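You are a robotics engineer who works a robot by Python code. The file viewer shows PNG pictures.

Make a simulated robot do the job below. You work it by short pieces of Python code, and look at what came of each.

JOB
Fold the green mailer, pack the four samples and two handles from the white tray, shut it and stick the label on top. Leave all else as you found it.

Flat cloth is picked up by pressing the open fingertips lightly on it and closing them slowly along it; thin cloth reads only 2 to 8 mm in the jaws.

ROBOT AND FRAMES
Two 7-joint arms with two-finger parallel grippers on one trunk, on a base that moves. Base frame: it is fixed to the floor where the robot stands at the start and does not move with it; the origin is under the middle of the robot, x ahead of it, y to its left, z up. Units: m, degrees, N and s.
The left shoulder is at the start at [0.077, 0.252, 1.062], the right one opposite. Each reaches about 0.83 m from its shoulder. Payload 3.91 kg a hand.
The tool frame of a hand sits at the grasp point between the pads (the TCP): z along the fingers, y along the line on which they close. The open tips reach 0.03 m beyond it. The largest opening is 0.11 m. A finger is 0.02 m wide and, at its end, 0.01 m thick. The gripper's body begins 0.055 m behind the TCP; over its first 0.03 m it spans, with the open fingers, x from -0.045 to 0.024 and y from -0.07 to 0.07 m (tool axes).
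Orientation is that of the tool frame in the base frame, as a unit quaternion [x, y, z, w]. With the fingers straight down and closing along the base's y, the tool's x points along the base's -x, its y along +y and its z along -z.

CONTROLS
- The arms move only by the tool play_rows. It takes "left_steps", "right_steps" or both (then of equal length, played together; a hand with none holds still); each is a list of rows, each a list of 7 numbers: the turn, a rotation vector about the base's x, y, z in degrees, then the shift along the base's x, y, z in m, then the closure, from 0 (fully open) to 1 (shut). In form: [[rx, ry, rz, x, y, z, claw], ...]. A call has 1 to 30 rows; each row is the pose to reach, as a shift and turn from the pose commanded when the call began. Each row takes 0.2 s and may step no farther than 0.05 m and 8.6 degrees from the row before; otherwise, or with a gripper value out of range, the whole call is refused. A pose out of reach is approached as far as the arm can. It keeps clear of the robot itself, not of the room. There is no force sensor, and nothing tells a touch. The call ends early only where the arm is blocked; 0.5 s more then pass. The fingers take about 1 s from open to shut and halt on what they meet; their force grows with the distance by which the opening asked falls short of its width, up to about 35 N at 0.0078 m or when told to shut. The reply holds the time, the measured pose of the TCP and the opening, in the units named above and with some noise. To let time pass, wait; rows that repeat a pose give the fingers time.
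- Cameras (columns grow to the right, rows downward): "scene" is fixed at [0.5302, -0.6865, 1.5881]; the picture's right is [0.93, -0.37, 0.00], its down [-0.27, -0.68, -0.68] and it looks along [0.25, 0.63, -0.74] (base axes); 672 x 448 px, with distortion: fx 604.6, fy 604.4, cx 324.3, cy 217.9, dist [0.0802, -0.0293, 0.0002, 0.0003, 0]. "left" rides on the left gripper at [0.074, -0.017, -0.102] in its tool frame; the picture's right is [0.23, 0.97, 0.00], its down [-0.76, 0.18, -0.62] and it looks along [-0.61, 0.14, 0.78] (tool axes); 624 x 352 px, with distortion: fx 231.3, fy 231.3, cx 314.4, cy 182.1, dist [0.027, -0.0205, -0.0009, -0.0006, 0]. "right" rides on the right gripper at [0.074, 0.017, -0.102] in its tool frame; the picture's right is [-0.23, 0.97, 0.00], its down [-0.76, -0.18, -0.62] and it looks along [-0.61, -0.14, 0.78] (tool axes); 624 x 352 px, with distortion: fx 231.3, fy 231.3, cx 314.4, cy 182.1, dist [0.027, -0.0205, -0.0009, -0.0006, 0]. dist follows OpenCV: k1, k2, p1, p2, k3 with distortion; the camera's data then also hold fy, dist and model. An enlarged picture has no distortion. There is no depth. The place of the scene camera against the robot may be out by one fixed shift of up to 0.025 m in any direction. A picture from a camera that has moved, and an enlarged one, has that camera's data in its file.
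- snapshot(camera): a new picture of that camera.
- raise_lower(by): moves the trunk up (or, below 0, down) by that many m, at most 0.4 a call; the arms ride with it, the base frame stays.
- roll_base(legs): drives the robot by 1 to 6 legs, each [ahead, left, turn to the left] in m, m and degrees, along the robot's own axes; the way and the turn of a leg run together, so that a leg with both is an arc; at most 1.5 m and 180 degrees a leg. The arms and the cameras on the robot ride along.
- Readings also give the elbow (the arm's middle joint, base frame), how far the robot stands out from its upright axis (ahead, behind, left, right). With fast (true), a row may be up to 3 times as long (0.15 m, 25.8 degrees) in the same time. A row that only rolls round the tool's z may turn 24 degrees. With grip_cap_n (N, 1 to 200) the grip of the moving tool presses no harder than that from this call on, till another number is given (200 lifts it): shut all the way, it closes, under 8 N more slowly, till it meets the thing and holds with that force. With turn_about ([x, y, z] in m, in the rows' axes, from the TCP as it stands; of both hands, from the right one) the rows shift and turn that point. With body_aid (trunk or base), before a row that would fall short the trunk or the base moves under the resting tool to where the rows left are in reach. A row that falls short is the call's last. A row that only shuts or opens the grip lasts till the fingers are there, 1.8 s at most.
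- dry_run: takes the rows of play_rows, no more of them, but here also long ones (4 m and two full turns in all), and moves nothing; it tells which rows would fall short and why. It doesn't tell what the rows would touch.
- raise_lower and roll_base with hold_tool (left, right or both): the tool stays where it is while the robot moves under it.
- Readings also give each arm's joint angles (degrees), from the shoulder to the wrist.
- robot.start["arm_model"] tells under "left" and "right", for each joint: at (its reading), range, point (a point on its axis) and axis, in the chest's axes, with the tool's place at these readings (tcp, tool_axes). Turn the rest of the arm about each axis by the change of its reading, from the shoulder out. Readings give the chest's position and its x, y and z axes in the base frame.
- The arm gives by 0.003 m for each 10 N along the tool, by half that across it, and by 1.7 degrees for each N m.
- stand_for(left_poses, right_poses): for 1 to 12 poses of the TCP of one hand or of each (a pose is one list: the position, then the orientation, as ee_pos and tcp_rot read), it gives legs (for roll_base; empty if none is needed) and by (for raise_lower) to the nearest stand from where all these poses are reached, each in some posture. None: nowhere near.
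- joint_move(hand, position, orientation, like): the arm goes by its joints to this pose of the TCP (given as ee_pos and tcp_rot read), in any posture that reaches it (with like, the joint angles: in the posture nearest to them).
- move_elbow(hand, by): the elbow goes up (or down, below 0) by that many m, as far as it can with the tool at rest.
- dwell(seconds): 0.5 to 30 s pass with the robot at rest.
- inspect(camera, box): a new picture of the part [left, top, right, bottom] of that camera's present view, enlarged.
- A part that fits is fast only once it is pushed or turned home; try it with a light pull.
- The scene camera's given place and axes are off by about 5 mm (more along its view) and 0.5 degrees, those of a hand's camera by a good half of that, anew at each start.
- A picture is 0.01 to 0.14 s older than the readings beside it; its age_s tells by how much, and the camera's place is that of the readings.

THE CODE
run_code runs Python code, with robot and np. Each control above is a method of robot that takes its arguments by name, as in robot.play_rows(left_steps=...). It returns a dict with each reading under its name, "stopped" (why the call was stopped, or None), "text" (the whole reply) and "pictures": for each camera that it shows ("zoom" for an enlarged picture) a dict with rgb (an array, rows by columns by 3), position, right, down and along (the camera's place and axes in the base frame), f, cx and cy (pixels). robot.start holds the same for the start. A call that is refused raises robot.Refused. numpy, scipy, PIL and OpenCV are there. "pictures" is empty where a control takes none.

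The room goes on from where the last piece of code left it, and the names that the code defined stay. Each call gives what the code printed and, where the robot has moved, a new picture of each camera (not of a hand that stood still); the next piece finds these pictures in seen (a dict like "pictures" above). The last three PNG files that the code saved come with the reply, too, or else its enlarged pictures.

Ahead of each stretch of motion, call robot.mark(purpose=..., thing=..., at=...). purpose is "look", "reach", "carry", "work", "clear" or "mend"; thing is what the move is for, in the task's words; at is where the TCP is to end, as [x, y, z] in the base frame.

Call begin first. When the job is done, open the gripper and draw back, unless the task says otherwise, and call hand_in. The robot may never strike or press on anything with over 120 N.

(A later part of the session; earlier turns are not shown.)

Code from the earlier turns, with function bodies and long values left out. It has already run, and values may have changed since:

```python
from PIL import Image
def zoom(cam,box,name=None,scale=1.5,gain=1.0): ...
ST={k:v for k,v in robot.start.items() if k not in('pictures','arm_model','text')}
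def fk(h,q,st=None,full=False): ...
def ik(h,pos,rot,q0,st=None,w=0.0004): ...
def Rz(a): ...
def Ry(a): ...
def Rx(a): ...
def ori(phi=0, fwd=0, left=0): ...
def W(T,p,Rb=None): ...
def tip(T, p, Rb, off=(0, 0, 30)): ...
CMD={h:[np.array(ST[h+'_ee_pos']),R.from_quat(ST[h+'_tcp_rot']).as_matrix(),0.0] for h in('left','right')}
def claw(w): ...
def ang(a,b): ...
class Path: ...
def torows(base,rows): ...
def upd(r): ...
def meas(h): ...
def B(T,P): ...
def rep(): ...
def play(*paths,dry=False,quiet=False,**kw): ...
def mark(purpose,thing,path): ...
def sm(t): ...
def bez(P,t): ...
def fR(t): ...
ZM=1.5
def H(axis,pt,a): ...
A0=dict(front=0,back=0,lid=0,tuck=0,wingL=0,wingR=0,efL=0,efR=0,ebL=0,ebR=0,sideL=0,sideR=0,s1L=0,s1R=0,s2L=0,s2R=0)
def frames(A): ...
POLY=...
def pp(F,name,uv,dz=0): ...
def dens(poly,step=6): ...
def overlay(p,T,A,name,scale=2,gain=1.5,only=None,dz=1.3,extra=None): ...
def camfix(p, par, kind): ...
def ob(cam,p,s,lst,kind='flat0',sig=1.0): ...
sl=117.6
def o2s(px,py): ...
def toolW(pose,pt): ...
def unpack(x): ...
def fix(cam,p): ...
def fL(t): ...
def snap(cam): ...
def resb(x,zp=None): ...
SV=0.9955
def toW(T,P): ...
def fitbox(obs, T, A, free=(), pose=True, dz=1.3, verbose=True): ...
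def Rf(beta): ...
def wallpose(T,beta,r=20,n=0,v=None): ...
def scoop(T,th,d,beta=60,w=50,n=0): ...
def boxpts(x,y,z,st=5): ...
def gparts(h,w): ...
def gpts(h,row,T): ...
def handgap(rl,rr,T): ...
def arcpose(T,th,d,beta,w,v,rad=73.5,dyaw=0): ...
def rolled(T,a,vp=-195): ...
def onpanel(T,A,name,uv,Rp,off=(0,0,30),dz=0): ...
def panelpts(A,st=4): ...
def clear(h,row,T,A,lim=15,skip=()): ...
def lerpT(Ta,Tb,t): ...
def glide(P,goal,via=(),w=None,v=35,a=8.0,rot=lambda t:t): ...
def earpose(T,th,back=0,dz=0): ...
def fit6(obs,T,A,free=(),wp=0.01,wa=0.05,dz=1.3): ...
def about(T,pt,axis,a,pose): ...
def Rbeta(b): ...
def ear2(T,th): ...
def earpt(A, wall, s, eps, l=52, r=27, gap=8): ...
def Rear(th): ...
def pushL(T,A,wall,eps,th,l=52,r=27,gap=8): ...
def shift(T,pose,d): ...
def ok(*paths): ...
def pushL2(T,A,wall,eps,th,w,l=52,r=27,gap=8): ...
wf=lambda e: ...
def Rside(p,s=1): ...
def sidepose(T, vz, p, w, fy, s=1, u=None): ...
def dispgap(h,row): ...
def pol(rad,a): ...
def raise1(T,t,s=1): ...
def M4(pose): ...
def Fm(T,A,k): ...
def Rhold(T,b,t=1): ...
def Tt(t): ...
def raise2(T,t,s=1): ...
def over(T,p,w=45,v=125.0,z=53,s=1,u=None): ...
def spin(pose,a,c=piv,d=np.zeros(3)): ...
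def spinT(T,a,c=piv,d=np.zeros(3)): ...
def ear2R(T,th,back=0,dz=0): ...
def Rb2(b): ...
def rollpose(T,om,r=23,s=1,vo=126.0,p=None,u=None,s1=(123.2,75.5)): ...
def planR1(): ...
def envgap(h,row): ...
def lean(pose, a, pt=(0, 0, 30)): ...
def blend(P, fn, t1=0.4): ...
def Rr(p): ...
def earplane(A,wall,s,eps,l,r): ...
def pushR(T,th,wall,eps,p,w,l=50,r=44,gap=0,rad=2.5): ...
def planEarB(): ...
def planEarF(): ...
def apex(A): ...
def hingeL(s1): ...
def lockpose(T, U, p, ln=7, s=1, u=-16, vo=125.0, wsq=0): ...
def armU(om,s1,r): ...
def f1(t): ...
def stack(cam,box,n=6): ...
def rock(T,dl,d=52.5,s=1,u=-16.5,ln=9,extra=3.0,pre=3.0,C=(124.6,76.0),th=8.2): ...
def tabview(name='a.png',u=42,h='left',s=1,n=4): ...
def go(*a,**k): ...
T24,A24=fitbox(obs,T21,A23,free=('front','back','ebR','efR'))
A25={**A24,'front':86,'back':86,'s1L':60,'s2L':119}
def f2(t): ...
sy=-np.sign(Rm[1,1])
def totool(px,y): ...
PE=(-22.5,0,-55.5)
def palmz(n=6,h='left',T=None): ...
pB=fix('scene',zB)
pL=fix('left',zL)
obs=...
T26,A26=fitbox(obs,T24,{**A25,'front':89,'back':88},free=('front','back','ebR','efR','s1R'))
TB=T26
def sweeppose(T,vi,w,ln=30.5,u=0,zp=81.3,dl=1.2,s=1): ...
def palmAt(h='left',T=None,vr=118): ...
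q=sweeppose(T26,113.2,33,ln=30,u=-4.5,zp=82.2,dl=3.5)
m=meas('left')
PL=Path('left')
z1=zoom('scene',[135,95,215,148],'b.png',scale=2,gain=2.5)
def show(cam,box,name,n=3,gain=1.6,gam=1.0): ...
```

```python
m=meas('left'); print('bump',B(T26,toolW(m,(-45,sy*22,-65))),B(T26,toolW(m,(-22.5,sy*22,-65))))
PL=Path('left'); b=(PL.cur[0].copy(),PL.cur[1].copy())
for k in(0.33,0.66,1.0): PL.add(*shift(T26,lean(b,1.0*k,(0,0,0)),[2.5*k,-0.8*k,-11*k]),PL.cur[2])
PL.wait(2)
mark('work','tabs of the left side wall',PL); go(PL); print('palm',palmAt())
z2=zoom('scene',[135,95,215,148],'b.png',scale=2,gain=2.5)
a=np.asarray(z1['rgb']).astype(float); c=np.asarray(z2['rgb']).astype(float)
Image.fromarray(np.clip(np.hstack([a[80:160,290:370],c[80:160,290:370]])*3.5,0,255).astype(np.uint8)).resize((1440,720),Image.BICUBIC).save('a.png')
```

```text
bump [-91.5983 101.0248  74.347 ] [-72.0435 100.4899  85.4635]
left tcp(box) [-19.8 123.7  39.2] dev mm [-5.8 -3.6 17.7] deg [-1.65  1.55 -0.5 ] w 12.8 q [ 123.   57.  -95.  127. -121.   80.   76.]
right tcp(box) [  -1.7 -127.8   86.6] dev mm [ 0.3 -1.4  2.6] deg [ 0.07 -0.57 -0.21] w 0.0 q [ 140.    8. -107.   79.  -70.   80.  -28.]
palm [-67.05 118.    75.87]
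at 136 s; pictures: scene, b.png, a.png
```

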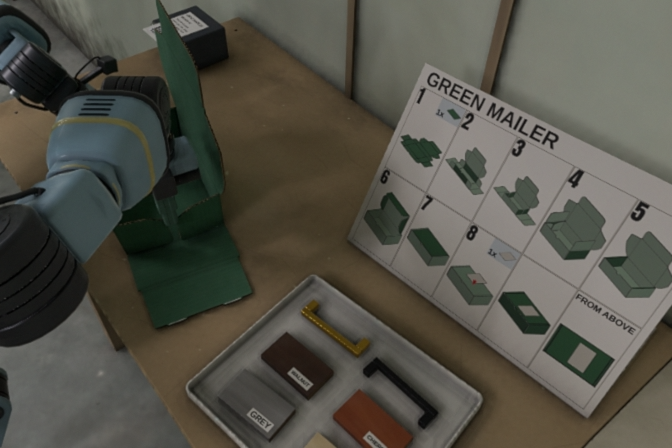

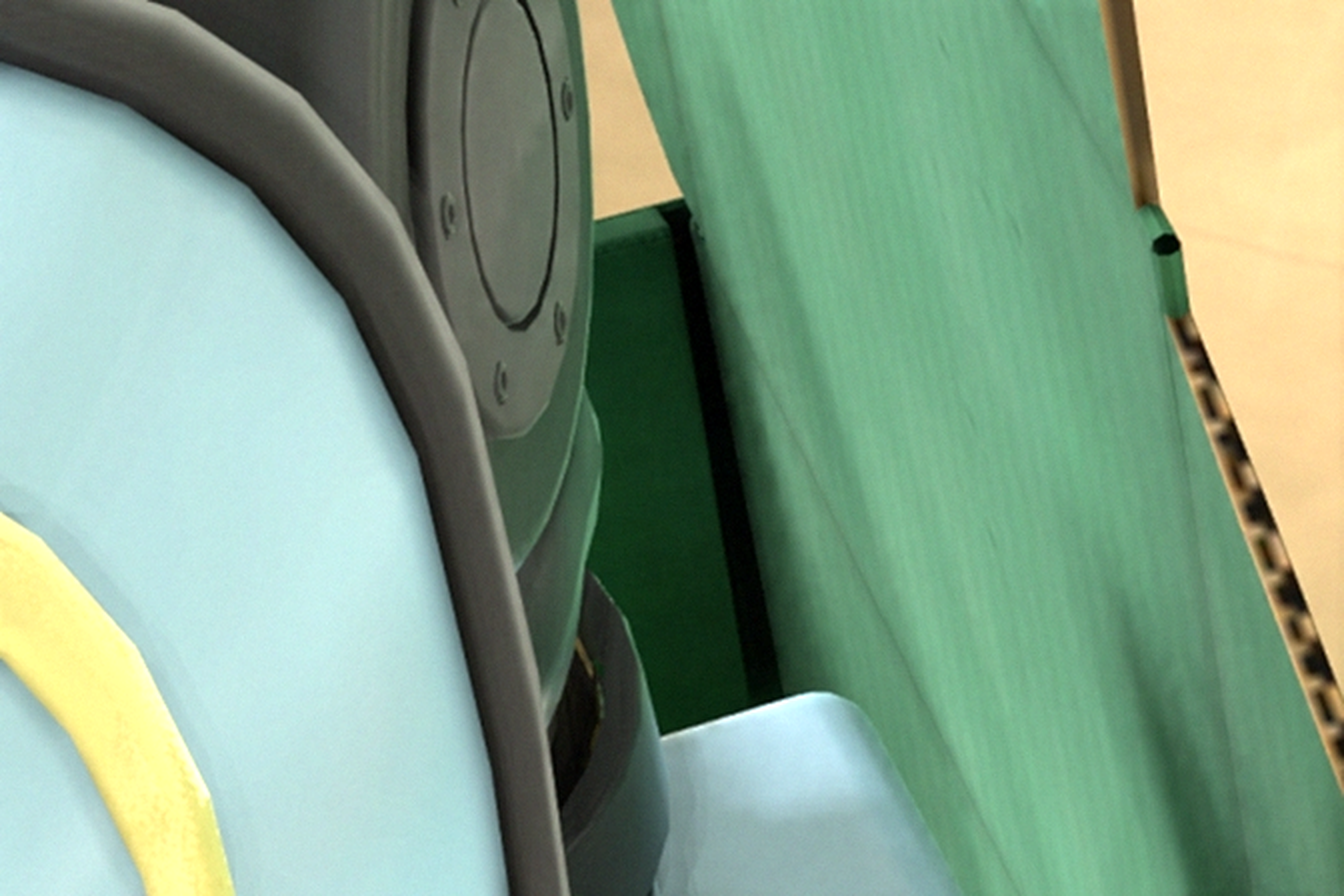

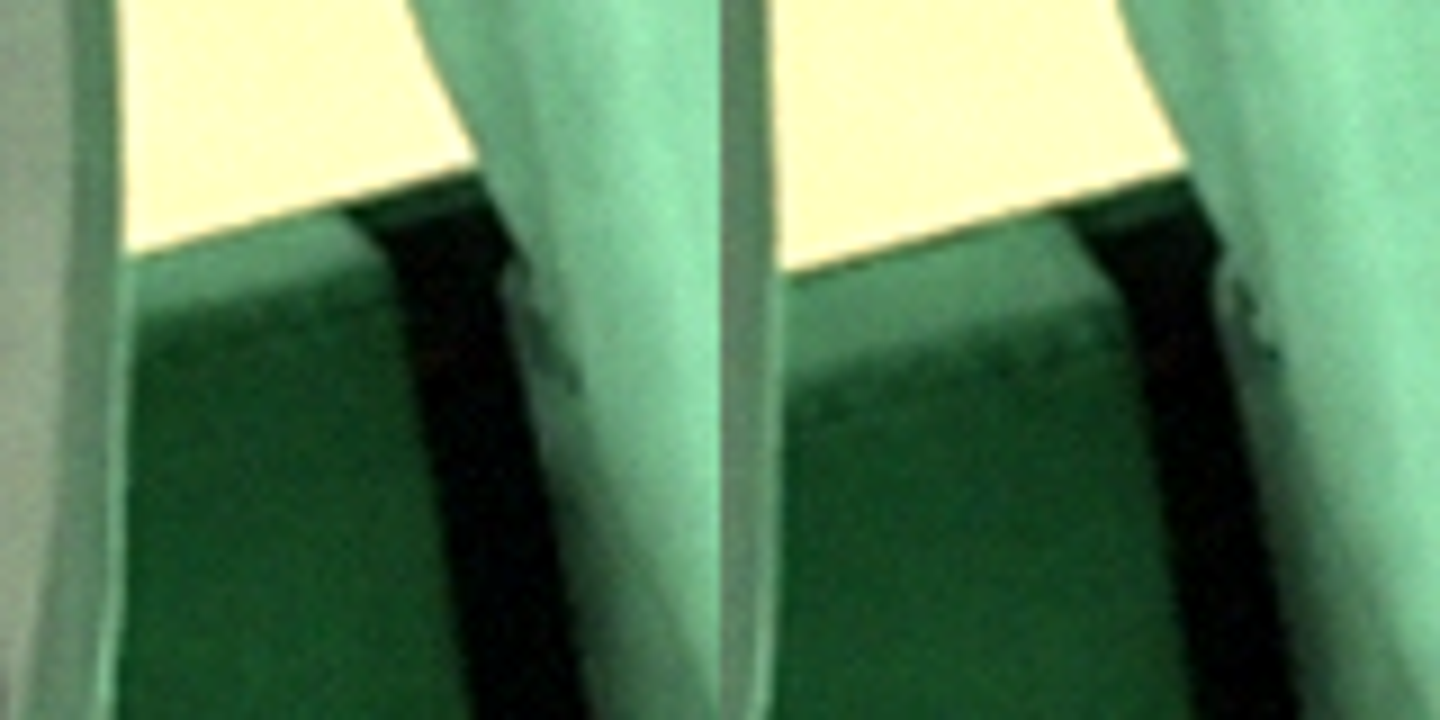

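```python
def force(h='left'):
    p,r=meas(h); d=r.T@((p-CMD[h][0])*1000+[0,0,1.0]); f=r@(d/np.array([0.15,0.15,0.3])); return (TB[:3,:3].T@f).round(0),round(float(np.linalg.norm(f)))
def cmpz(zs,name='a.png',r=(80,160),c=(290,370),g=3.5):
    Image.fromarray(np.clip(np.hstack([np.asarray(z['rgb']).astype(float)[r[0]:r[1],c[0]:c[1]] for z in zs])*g,0,255).astype(np.uint8)).resize((480*len(zs),480),Image.BICUBIC).save(name)
print(force())
PL=Path('left'); b=(PL.cur[0].copy(),PL.cur[1].copy())
PL.add(b[0],b[1],claw(17)); PL.add(b[0],b[1],claw(22))
for k in(0.5,1.0): PL.add(*shift(T26,lean(b,0.4*k,(0,0,0)),[1.2*k,-0.5*k,-5*k]),claw(22))
PL.wait(2)
mark('work','tabs of the left side wall',PL); go(PL); print('palm',palmAt(),force())
z3=zoom('scene',[135,95,215,148],'b.png',scale=2,gain=2.5); cmpz([z1,z2,z3])
```

```text
(array([ -7., -22.,  70.]), 73)
left tcp(box) [-19.9 125.1  36.8] dev mm [-7.1 -1.7 20.3] deg [-1.36  2.52 -0.15] w 22.3 q [ 124.   56.  -96.  126. -121.   80.   76.]
right tcp(box) [  -2.7 -128.    87. ] dev mm [-0.7 -1.6  3. ] deg [-0.26 -0.72 -0.3 ] w 0.0 q [ 140.    8. -107.   79.  -70.   80.  -27.]
palm [-66.77 118.    73.87] (array([-11.,  -9.,  78.]), 79)
at 138 s; pictures: scene, left, b.png, a.png
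```

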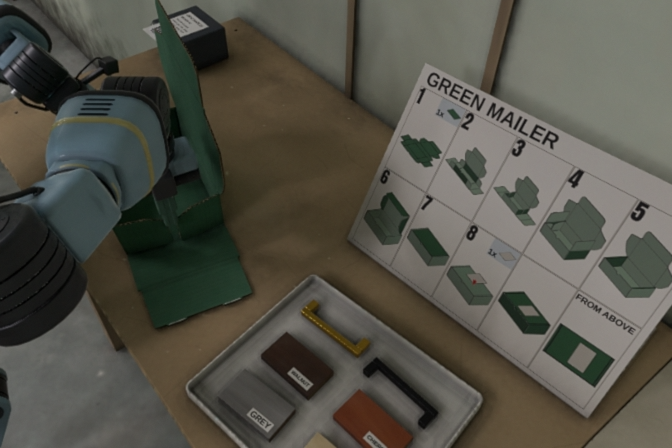

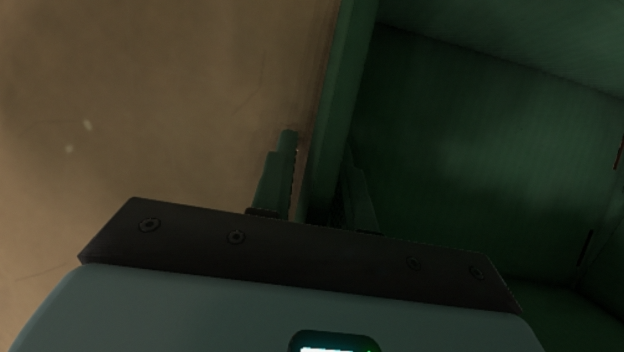

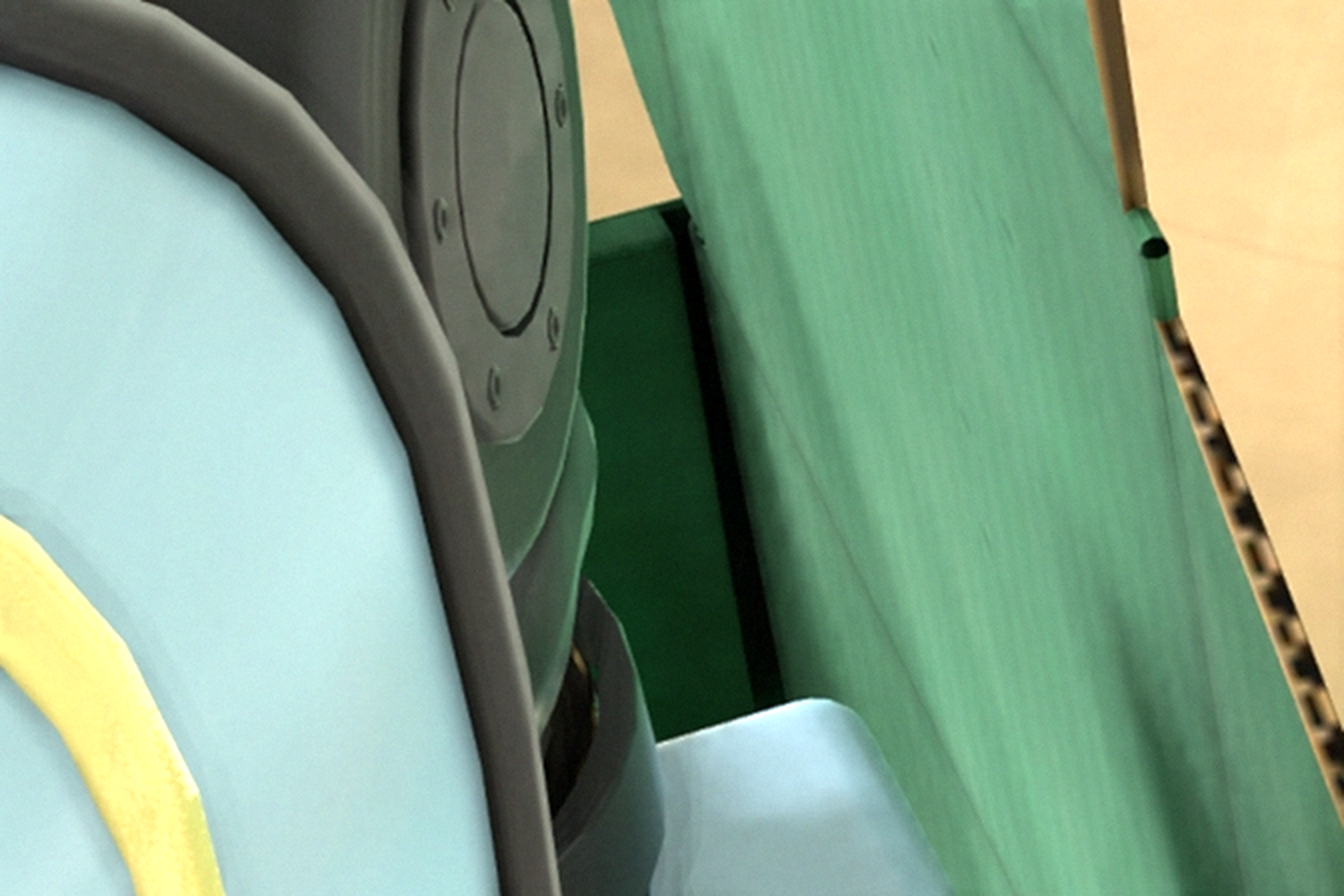

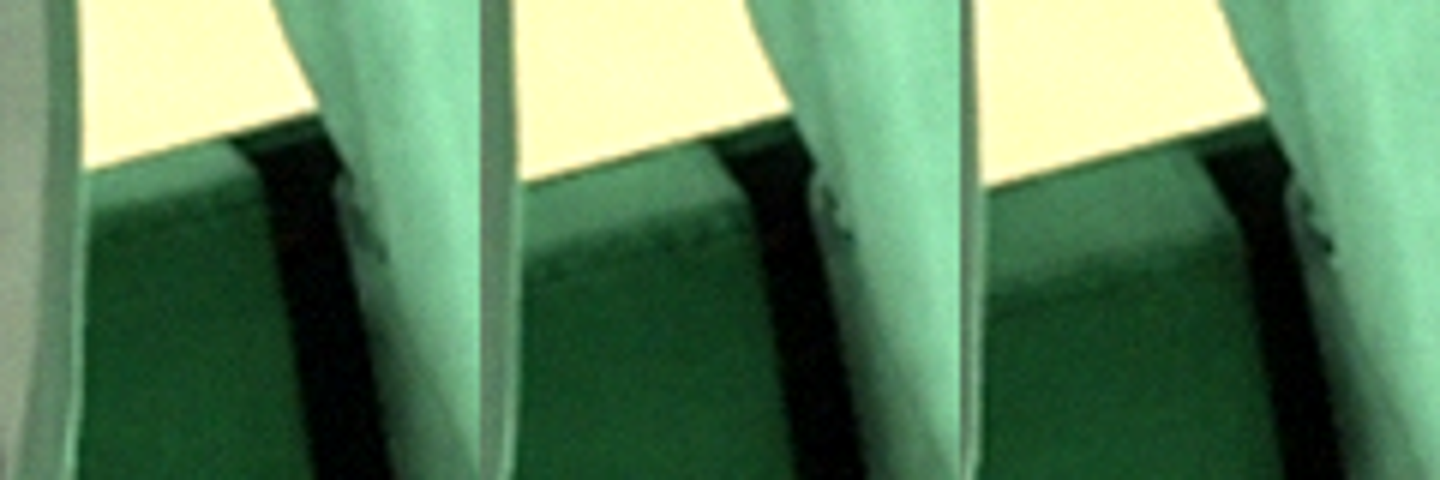

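```python
PL=Path('left'); b=(PL.cur[0].copy(),PL.cur[1].copy())
PL.add(*shift(T26,lean(b,0.3,(0,0,0)),[1,0,-3.5]),claw(22)); PL.wait(2)
mark('work','tabs of the left side wall',PL); go(PL); print('palm',palmAt(),force())
z4=zoom('scene',[135,95,215,148])
m=meas('left'); PL=Path('left'); PL.to(shift(T26,m,[0,-1.5,7]),w=25,n=3)
mark('work','tabs of the left side wall',PL); go(PL); print('palm',palmAt(),force(),'tip',B(T26,toolW(meas('left'),(-10,sy*ST['left_grip_width']*500,30))))
z5=zoom('scene',[135,95,215,148],'b.png',scale=2,gain=2.5); cmpz([z3,z4,z5])
```

```text
left tcp(box) [-20.8 124.   36.6] dev mm [-9.  -2.8 23.6] deg [-1.63  2.61 -0.46] w 22.3 q [ 124.   57.  -96.  126. -121.   79.   76.]
right tcp(box) [  -3.  -128.3   87. ] dev mm [-0.9 -1.9  3. ] deg [-0.26 -0.72 -0.3 ] w 0.0 q [ 140.    8. -107.   79.  -70.   80.  -27.]
palm [-67.81 118.    73.56] (array([-17., -17.,  89.]), 92)
left tcp(box) [-20.9 123.2  43.1] dev mm [-0.1  0.7 -0.5] deg [-0.23 -0.14  0.41] w 25.2 q [ 124.   57.  -95.  127. -121.   80.   76.]
right tcp(box) [  -2.7 -126.9   86.3] dev mm [-0.6 -0.5  2.3] deg [-0.33 -0.15 -0.38] w 0.0 q [ 140.    8. -107.   79.  -70.   80.  -28.]
palm [-68. 118.  80.] (array([-0.,  5.,  2.]), 5) tip [-14.7581 111.4382  11.7458]
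at 141 s; pictures: scene, left, b.png, a.png
```

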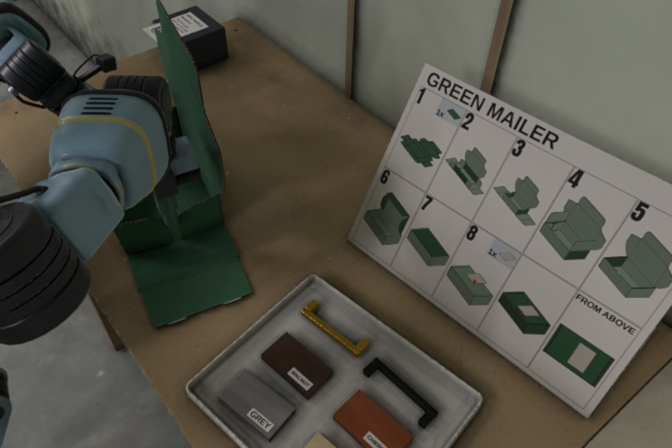

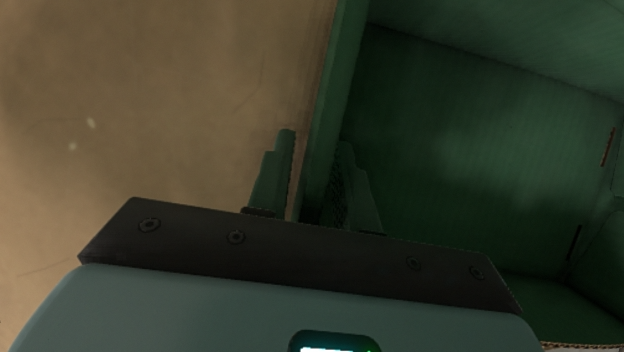

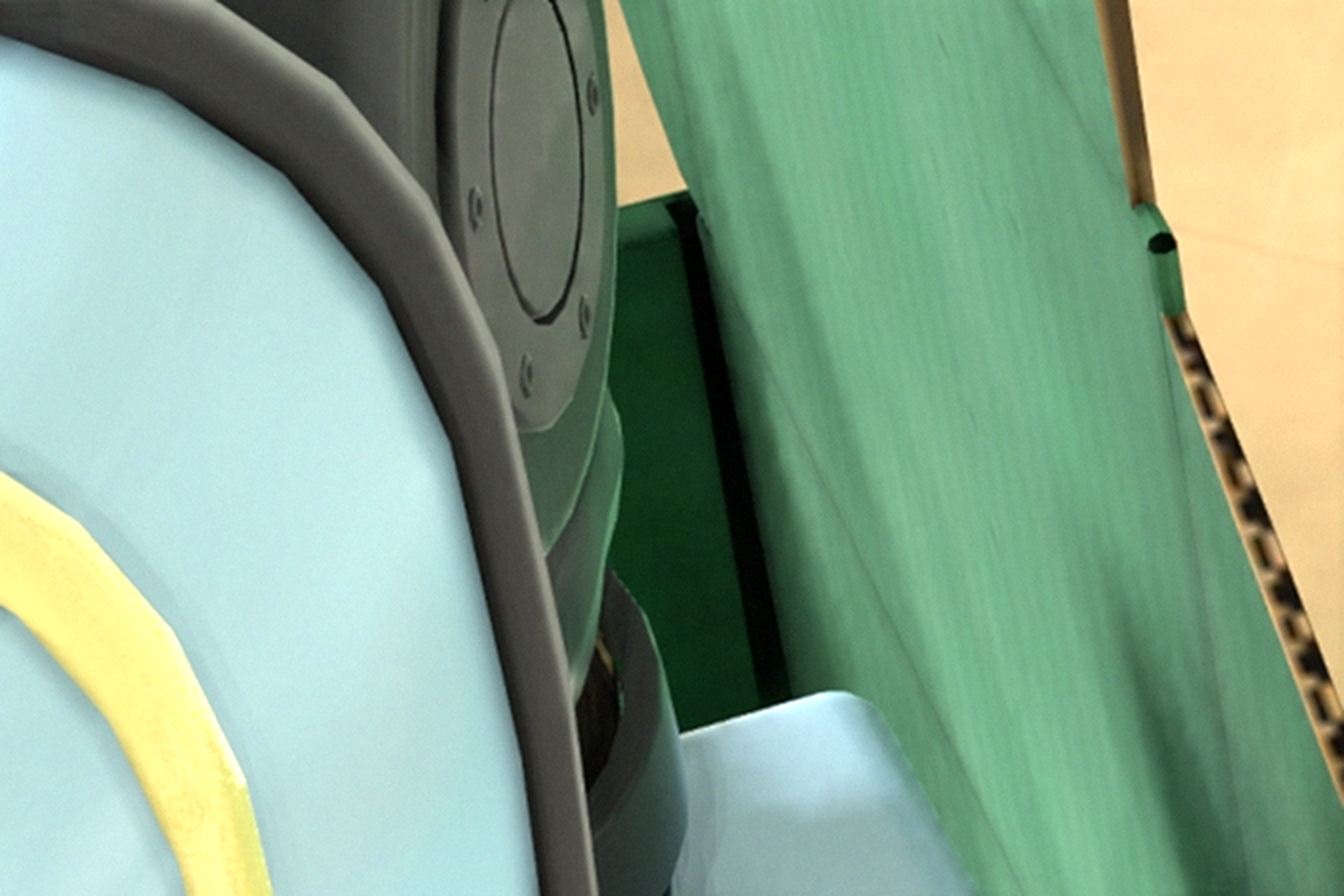

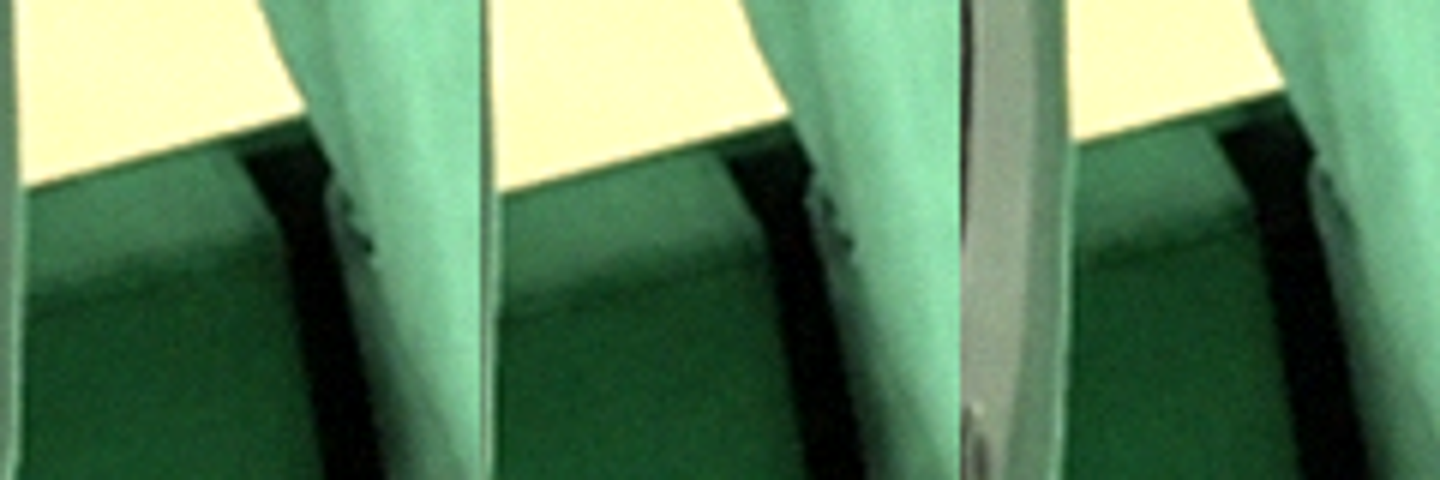

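```python
print(robot.start['arm_model']['right']['range'],robot.start['arm_model']['left']['range'])
zB=zoom('scene',[110,190,275,340],'a.png',scale=2,gain=1.6); pB=fix('scene',zB)
zL=zoom('left',[330,0,624,300],'b.png',scale=2,gain=3.5); pL=fix('left',zL)
```

```text
[[-66.0, 170.0], [-23.0, 147.0], [-147.0, 147.0], [2.0, 144.0], [-164.0, 164.0], [-115.0, 115.0], [-172.0, 172.0]] [[-66.0, 170.0], [-23.0, 147.0], [-147.0, 147.0], [2.0, 144.0], [-164.0, 164.0], [-115.0, 115.0], [-172.0, 172.0]]
at 141 s; pictures: a.png, b.png
```

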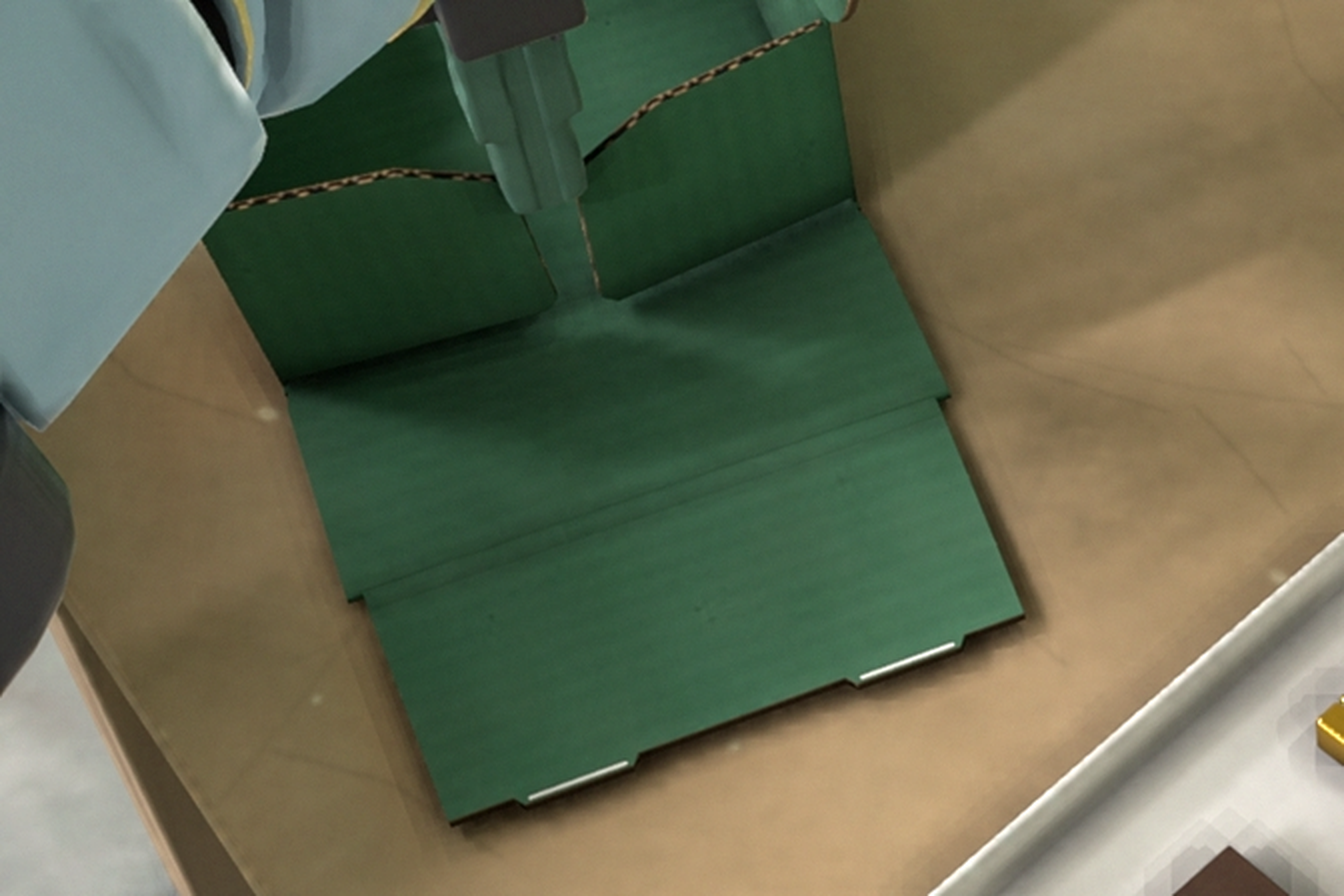

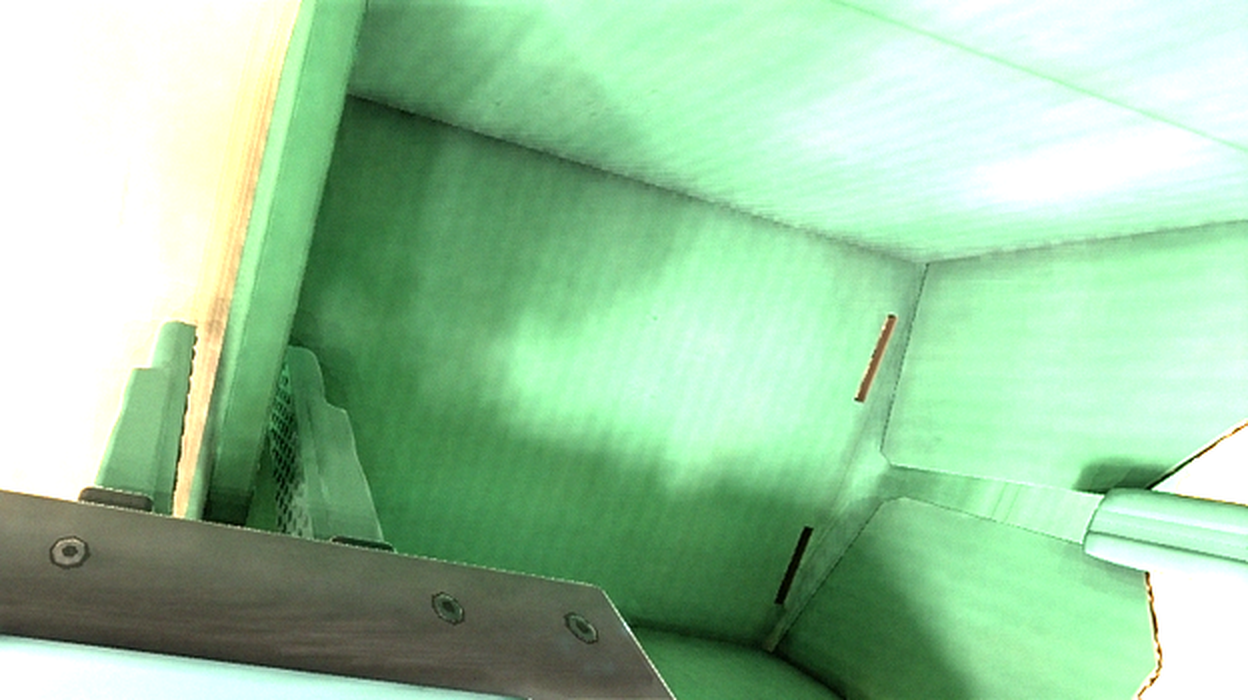

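```python
obs=[(pB,2,[('sideR',(80.5,-197.5),(950,394)),('sideR',(80.5,-123.5),(858,206)),('sideR',(-80.5,-123.5),(287,395)),('sideR',(-80.5,-197.5),(348,599)),('s2R',(73.5,-275.3),(1023,613)),('s2R',(-73.5,-275.3),(451,821)),
 ('ebR',(86,-195.5),(600,291),0),('ebR',(150,-120.5),(821,21),0),('ebR',(146.5,-170),(651,105),0),('efR',(-86,-195.5),(556,295),0),('efR',(-146.5,-170),(393,172),0)]),
 (pL,2,[('base',(58,-sl),(892,315)),('base',(25.5,-sl),(860,402)),('base',(-25.5,-sl),(808,527)),('base',(-58,-sl),(778,603))]),
 (fix('scene',z5),2,[('s1L',(76.5,197.5),(666,203),-1.3)])]
A27={**A26,'sideL':90,'s1L':88,'s2L':92,'ebL':90,'efL':90,'lid':0.5}
T27,A27=fitbox(obs,T26,A27,free=('front','back','ebR','efR','s1R')); TB=T27; rep()
def tilt(T,a): return rolled(T,-a,124.5)
print(B(T27,W(tilt(T27,17),[0,-279,0])))
def sp(T,vz,p,fy,w,ln=30,u=-13,s=-1):
    return (*tip(T,[u,s*vz[0],vz[1]],Rside(p,s)@Ry(ln),(-8,s*fy,29.5)),w)
def holdL(T): return sp(T,(120.3,22),90,0,0,u=-14,s=1)[:2]
print(B(T27,holdL(T27)[0]),B(T27,toolW(holdL(T27),PE)))
```

```text
shift [2.7 3.5 0. ] yaw 2.39 {'front': np.float64(84.6), 'back': np.float64(89.9), 'ebR': np.float64(82.5), 'efR': np.float64(81.3), 's1R': np.float64(2.3)} res [-0.1 -1.1  1.9 -0.6 -2.5 -1.2 -1.3 -0.3  0.9 -0.  -2.3  0.7 -0.8  1.6  0.4  0.2 -0.4 -1.4  0.6 -0.4 -0.   0.5  6.3  0.   4.6  0.1  4.5  1.8  3.9  2.3 -1.4
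 -6.6]
left tcp(box) [-25.8 119.2  43.1] dev mm [-0.2  0.7 -0.5] deg [-0.23 -0.14  0.41] w 25.2 q [ 124.   57.  -95.  127. -121.   80.   76.]
right tcp(box) [  -3.  -130.5   86.3] dev mm [-0.6 -0.5  2.3] deg [-0.32 -0.16 -0.38] w 0.0 q [ 140.    8. -107.   79.  -70.   80.  -28.]
[  -0.    -261.369  117.972]
[-21.8218 120.3     51.5477] [-69.0574 120.3     88.3622]
at 141 s; pictures: none, as the robot has not moved
```

```python
import inspect as _insp, types
names=[k for k,v in globals().items() if isinstance(v,types.FunctionType)]
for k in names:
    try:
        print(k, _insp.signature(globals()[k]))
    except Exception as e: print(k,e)
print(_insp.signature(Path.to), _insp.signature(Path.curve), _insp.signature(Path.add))
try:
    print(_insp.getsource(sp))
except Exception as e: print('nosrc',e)
print(T27,A27)
print(CMD)
r=robot.snapshot(camera='scene')
from PIL import Image
Image.fromarray(r['pictures']['scene']['rgb']).resize((1344,896),Image.LANCZOS).save('cur.png')
print(r['text'][:1500])
```

```text
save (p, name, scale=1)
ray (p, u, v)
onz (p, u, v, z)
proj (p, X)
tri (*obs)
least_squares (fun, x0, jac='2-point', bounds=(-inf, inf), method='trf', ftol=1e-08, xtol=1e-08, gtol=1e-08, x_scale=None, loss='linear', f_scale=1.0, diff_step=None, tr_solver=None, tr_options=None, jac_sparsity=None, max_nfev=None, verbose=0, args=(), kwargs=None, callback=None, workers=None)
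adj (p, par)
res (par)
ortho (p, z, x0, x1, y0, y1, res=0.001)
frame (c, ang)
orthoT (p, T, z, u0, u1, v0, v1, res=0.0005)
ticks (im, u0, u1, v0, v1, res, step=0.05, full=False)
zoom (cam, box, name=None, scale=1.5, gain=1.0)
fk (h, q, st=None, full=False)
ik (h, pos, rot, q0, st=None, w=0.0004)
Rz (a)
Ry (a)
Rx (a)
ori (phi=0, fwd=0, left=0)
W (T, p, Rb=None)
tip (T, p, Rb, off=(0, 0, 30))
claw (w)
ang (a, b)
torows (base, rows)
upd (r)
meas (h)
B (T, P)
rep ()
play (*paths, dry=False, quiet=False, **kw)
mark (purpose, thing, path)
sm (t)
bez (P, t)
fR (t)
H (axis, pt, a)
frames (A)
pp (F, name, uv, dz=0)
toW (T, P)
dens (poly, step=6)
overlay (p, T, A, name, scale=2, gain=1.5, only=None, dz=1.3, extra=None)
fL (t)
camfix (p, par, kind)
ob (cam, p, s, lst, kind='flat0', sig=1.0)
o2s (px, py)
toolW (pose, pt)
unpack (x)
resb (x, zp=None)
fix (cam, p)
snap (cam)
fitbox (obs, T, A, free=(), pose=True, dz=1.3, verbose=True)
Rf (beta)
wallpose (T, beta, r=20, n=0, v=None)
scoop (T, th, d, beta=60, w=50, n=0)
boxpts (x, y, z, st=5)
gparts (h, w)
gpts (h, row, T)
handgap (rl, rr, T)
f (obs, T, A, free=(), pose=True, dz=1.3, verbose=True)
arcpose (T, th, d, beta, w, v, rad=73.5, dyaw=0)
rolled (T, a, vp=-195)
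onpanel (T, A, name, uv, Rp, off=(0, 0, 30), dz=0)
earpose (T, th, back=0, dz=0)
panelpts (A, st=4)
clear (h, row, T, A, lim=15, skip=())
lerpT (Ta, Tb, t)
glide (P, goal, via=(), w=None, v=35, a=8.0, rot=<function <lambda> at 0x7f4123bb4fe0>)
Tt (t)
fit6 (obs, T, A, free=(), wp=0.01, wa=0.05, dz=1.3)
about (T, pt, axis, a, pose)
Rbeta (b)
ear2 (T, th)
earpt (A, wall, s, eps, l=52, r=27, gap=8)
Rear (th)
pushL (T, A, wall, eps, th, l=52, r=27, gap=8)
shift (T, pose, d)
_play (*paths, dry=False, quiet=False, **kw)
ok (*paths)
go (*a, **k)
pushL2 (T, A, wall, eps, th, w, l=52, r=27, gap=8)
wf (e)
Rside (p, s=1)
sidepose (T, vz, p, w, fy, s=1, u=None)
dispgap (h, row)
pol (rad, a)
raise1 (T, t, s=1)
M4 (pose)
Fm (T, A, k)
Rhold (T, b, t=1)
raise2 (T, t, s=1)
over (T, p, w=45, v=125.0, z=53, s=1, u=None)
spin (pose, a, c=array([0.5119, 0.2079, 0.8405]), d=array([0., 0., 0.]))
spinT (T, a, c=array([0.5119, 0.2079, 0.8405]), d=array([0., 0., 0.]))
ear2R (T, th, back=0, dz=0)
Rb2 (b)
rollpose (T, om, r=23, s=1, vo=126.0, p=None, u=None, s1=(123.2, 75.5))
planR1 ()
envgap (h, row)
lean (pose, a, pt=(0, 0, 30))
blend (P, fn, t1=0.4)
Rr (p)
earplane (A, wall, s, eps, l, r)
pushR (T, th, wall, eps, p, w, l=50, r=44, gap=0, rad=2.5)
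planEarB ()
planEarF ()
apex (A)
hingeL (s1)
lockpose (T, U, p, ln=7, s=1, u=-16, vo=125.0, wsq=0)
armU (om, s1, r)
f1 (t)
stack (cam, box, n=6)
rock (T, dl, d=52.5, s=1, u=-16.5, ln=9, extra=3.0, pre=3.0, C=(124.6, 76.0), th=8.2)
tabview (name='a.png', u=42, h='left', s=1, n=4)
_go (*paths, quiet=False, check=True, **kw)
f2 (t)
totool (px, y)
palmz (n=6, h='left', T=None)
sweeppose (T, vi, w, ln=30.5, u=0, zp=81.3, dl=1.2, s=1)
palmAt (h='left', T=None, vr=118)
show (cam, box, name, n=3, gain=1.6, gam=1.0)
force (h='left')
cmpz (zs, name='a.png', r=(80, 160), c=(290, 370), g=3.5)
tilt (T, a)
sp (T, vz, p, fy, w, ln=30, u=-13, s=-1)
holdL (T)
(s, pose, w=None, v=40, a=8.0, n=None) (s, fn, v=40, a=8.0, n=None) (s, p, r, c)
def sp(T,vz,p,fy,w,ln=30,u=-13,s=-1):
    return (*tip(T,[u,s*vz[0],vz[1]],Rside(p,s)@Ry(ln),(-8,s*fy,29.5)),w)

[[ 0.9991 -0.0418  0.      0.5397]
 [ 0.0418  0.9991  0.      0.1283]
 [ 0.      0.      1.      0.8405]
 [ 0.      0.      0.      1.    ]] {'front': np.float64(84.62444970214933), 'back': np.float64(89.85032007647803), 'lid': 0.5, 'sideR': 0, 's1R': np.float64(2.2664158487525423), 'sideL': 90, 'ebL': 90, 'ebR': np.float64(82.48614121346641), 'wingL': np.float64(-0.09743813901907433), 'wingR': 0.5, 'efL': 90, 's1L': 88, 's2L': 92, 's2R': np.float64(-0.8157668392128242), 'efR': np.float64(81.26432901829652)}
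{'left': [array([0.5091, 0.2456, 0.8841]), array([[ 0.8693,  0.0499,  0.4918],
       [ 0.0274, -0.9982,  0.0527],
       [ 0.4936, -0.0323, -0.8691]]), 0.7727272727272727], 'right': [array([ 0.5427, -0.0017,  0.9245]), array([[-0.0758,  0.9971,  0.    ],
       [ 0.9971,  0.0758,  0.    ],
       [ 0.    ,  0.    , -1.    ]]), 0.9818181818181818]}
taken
at 141 s; pictures: cur.png
```

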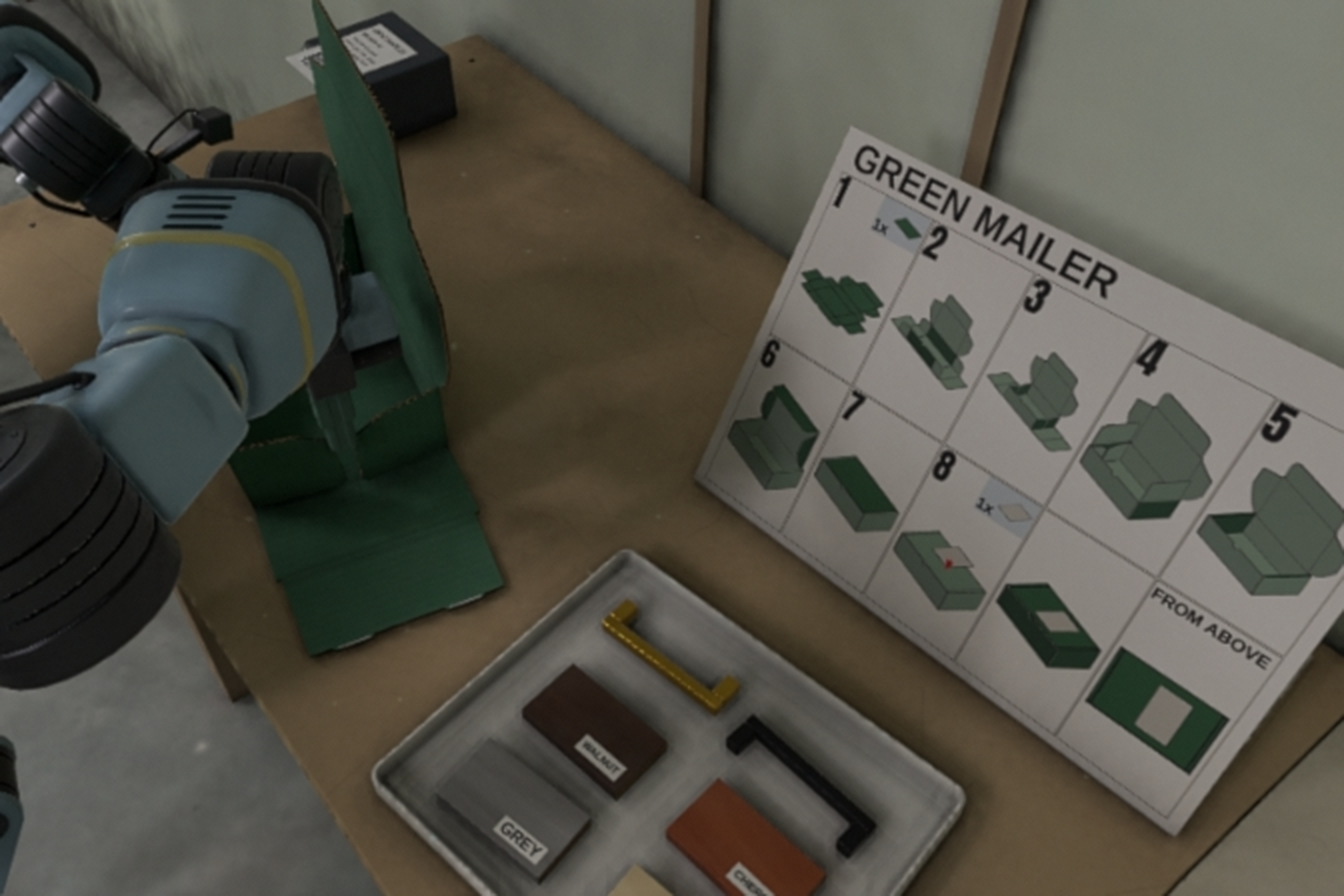

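```python
print({k:np.round(v[0],1).tolist() for k,v in POLY.items()}); print(A0,SV,ZM)
pl=snap('left'); pr=snap('right')
overlay(fix('left',pl),T27,A27,'l.png'); overlay(fix('right',pr),T27,A27,'r.png')
print(ST.keys()); rep()
```

```text
{'base': [[-79.0, -123.5], [79.0, -123.5], [79.0, 123.5], [-79.0, 123.5]], 'front': [[-79.0, -120.5], [-152.5, -120.5], [-152.5, -11.0], [-145.0, -8.0], [-141.5, 0.0], [-145.0, 8.0], [-152.5, 11.0], [-152.5, 120.5], [-79.0, 120.5]], 'back': [[79.0, -120.5], [152.0, -120.5], [152.0, 120.5], [79.0, 120.5]], 'lid': [[152.0, -112.5], [306.0, -112.5], [306.0, 112.5], [152.0, 112.5]], 'tuck': [[306, -108], [353, -108], [367, -102], [373, -88], [373, 88], [367, 102], [353, 108], [306, 108]], 'wingL': [[154.0, 112.5], [157.0, 123.0], [163.0, 134.0], [172.0, 145.0], [184.0, 155.5], [200.0, 166.0], [220.0, 176.5], [277.0, 176.5], [299.5, 112.5]], 'efL': [[-82.0, 120.5], [-82.0, 191.0], [-86.0, 195.5], [-133.5, 195.5], [-146.5, 170.0], [-150.0, 120.5]], 'ebL': [[82.0, 120.5], [82.0, 191.0], [86.0, 195.5], [133.5, 195.5], [146.5, 170.0], [150.0, 120.5]], 'sideL': [[-80.5, 123.5], [-80.5, 197.5], [80.5, 197.5], [80.5, 123.5]], 's1L': [[-76.5, 197.5], [-76.5, 203.5], [76.5, 203.5], [76.5, 197.5]], 's2L': [[-76.5, 203.5], [-73.5, 275.3], [-57.0, 275.3], [-55.0, 279.0], [-29.0, 279.0], [-27.0, 275.3], [27.0, 275.3], [29.0, 279.0], [55.0, 279.0], [57.0, 275.3], [73.5, 275.3], [76.5, 203.5]], 'wingR': [[154.0, -112.5], [157.0, -123.0], [163.0, -134.0], [172.0, -145.0], [184.0, -155.5], [200.0, -166.0], [220.0, -176.5], [277.0, -176.5], [299.5, -112.5]], 'efR': [[-82.0, -120.5], [-82.0, -191.0], [-86.0, -195.5], [-133.5, -195.5], [-146.5, -170.0], [-150.0, -120.5]], 'ebR': [[82.0, -120.5], [82.0, -191.0], [86.0, -195.5], [133.5, -195.5], [146.5, -170.0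], [150.0, -120.5]], 'sideR': [[-80.5, -123.5], [-80.5, -197.5], [80.5, -197.5], [80.5, -123.5]], 's1R': [[-76.5, -197.5], [-76.5, -203.5], [76.5, -203.5], [76.5, -197.5]], 's2R': [[-76.5, -203.5], [-73.5, -275.3], [-57.0, -275.3], [-55.0, -279.0], [-29.0, -279.0], [-27.0, -275.3], [27.0, -275.3], [29.0, -279.0], [55.0, -279.0], [57.0, -275.3], [73.5, -275.3], [76.5, -203.5]]}
{'front': 0, 'back': 0, 'lid': 0, 'tuck': 0, 'wingL': 0, 'wingR': 0, 'efL': 0, 'efR': 0, 'ebL': 0, 'ebR': 0, 'sideL': 0, 'sideR': 0, 's1L': 0, 's1R': 0, 's2L': 0, 's2R': 0} 0.9955 1.5
dict_keys(['stopped', 't', 'left_ee_pos', 'left_tcp_rot', 'left_grip_width', 'left_joint angles', 'left_elbow', 'right_ee_pos', 'right_tcp_rot', 'right_grip_width', 'right_joint angles', 'right_elbow', 'trunk travel left (down, up)', 'robot x, y, heading', 'stands out', 'chest position', 'chest axes', "right joints allow a turn about the tool's z of", "left joints allow a turn about the tool's z of", 'taken', 'left hand out of reach, approached as far as the arm can'])
left tcp(box) [-25.8 119.2  43.1] dev mm [-0.2  0.7 -0.5] deg [-0.23 -0.14  0.41] w 25.2 q [ 124.   57.  -95.  127. -121.   80.   76.]
right tcp(box) [  -3.  -130.5   86.3] dev mm [-0.6 -0.5  2.3] deg [-0.32 -0.16 -0.38] w 0.0 q [ 140.    8. -107.   79.  -70.   80.  -28.]
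at 141 s; pictures: l.png, r.png
```

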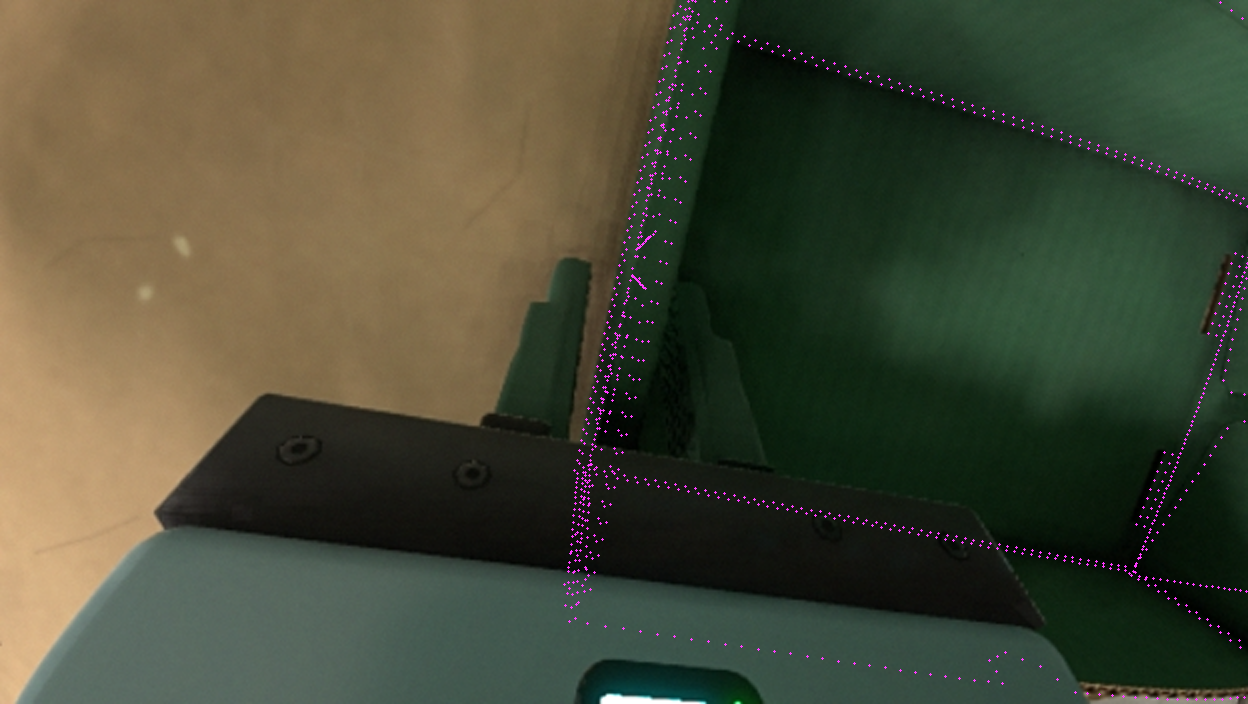

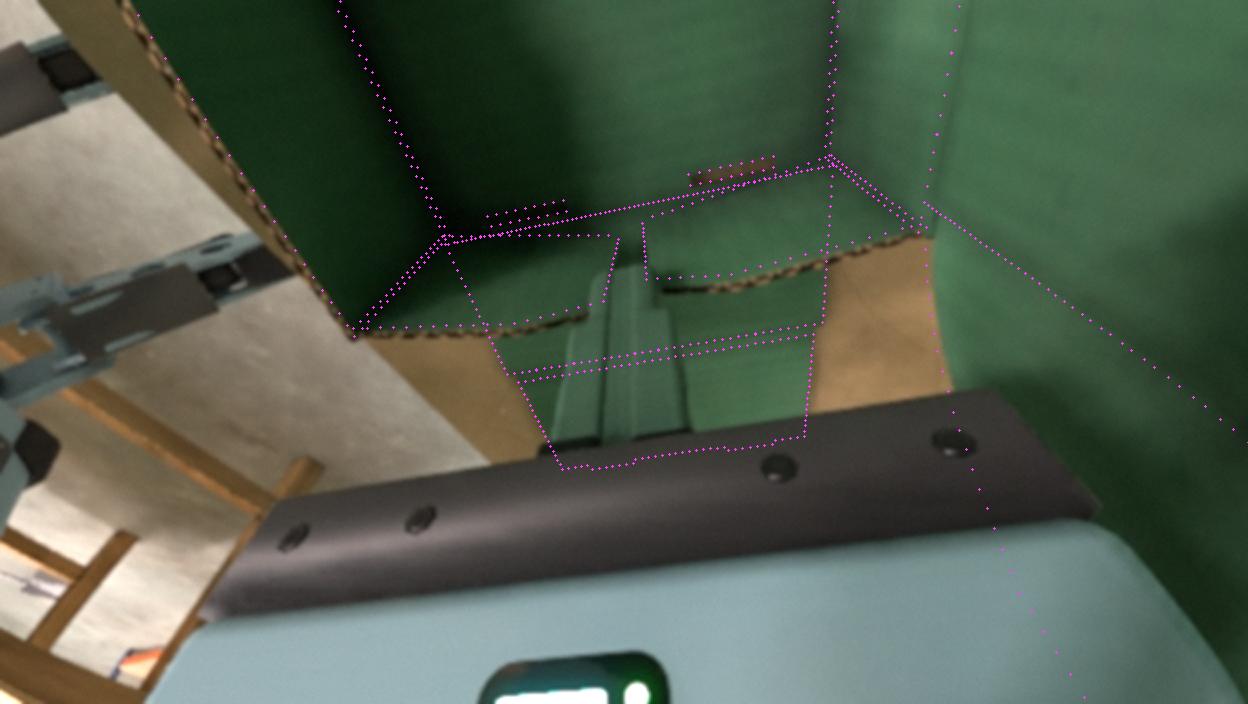

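```python
def rowof(q): return (q[0],q[1],claw(q[2]))
for a in (10,12,14,17):
    Tt_=tilt(T27,a); F=frames(A27)
    e=B(T27,toW(Tt_,pp(F,'s2R',(0,-275.3),-1.35))[0]); c=B(T27,toW(Tt_,pp(F,'sideR',(0,-123+(-124)),-1.35))[0])
    q=sp(T27,(-c[1],c[2]-3),10,14,8)
    print(a,'edge',e.round(1),'contact',c.round(1),envgap('right',rowof(q)),clear('right',rowof(q),Tt_,A27), 'L',envgap('left',(*holdL(Tt_),claw(8))),dispgap('left',(*holdL(Tt_),claw(8))))
    q=sp(T27,(-e[1]+12,c[2]-8),10,14,8); print('   pre',envgap('right',rowof(q)),clear('right',rowof(q),Tt_,A27))
```

```text
10 edge [   0.  -267.6   71.4] contact [   0.  -240.2   64.5] {'tray': 5, 'card': 250, 'table': np.float64(3.8)} {'fing/s2R': 1.4} L {'tray': 437, 'card': 430, 'table': np.float64(18.6)} 194.92546192092308
   pre {'tray': 1, 'card': 255, 'table': np.float64(-1.2)} {}
12 edge [   0.  -264.9   85. ] contact [   0.  -237.8   77.2] {'tray': 12, 'card': 252, 'table': np.float64(16.5)} {'fing/s2R': 2.2} L {'tray': 441, 'card': 431, 'table': np.float64(18.1)} 189.42490943052036
   pre {'tray': 2, 'card': 256, 'table': np.float64(11.5)} {}
14 edge [   0.  -261.7   98.6] contact [   0.  -234.9   89.8] {'tray': 16, 'card': 254, 'table': np.float64(29.1)} {'fing/s2R': 2.8} L {'tray': 444, 'card': 432, 'table': np.float64(17.6)} 183.88979941040685
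   pre {'tray': 2, 'card': 258, 'table': np.float64(24.1)} {}
17 edge [   0.  -256.   118.6] contact [  -0.  -229.7  108.4] {'tray': 32, 'card': 258, 'table': np.float64(47.8)} {'fing/s2R': 3.5} L {'tray': 446, 'card': 433, 'table': np.float64(16.8)} 175.63718969292253
   pre {'tray': 16, 'card': 260, 'table': np.float64(42.8)} {}
at 141 s; pictures: none, as the robot has not moved
```

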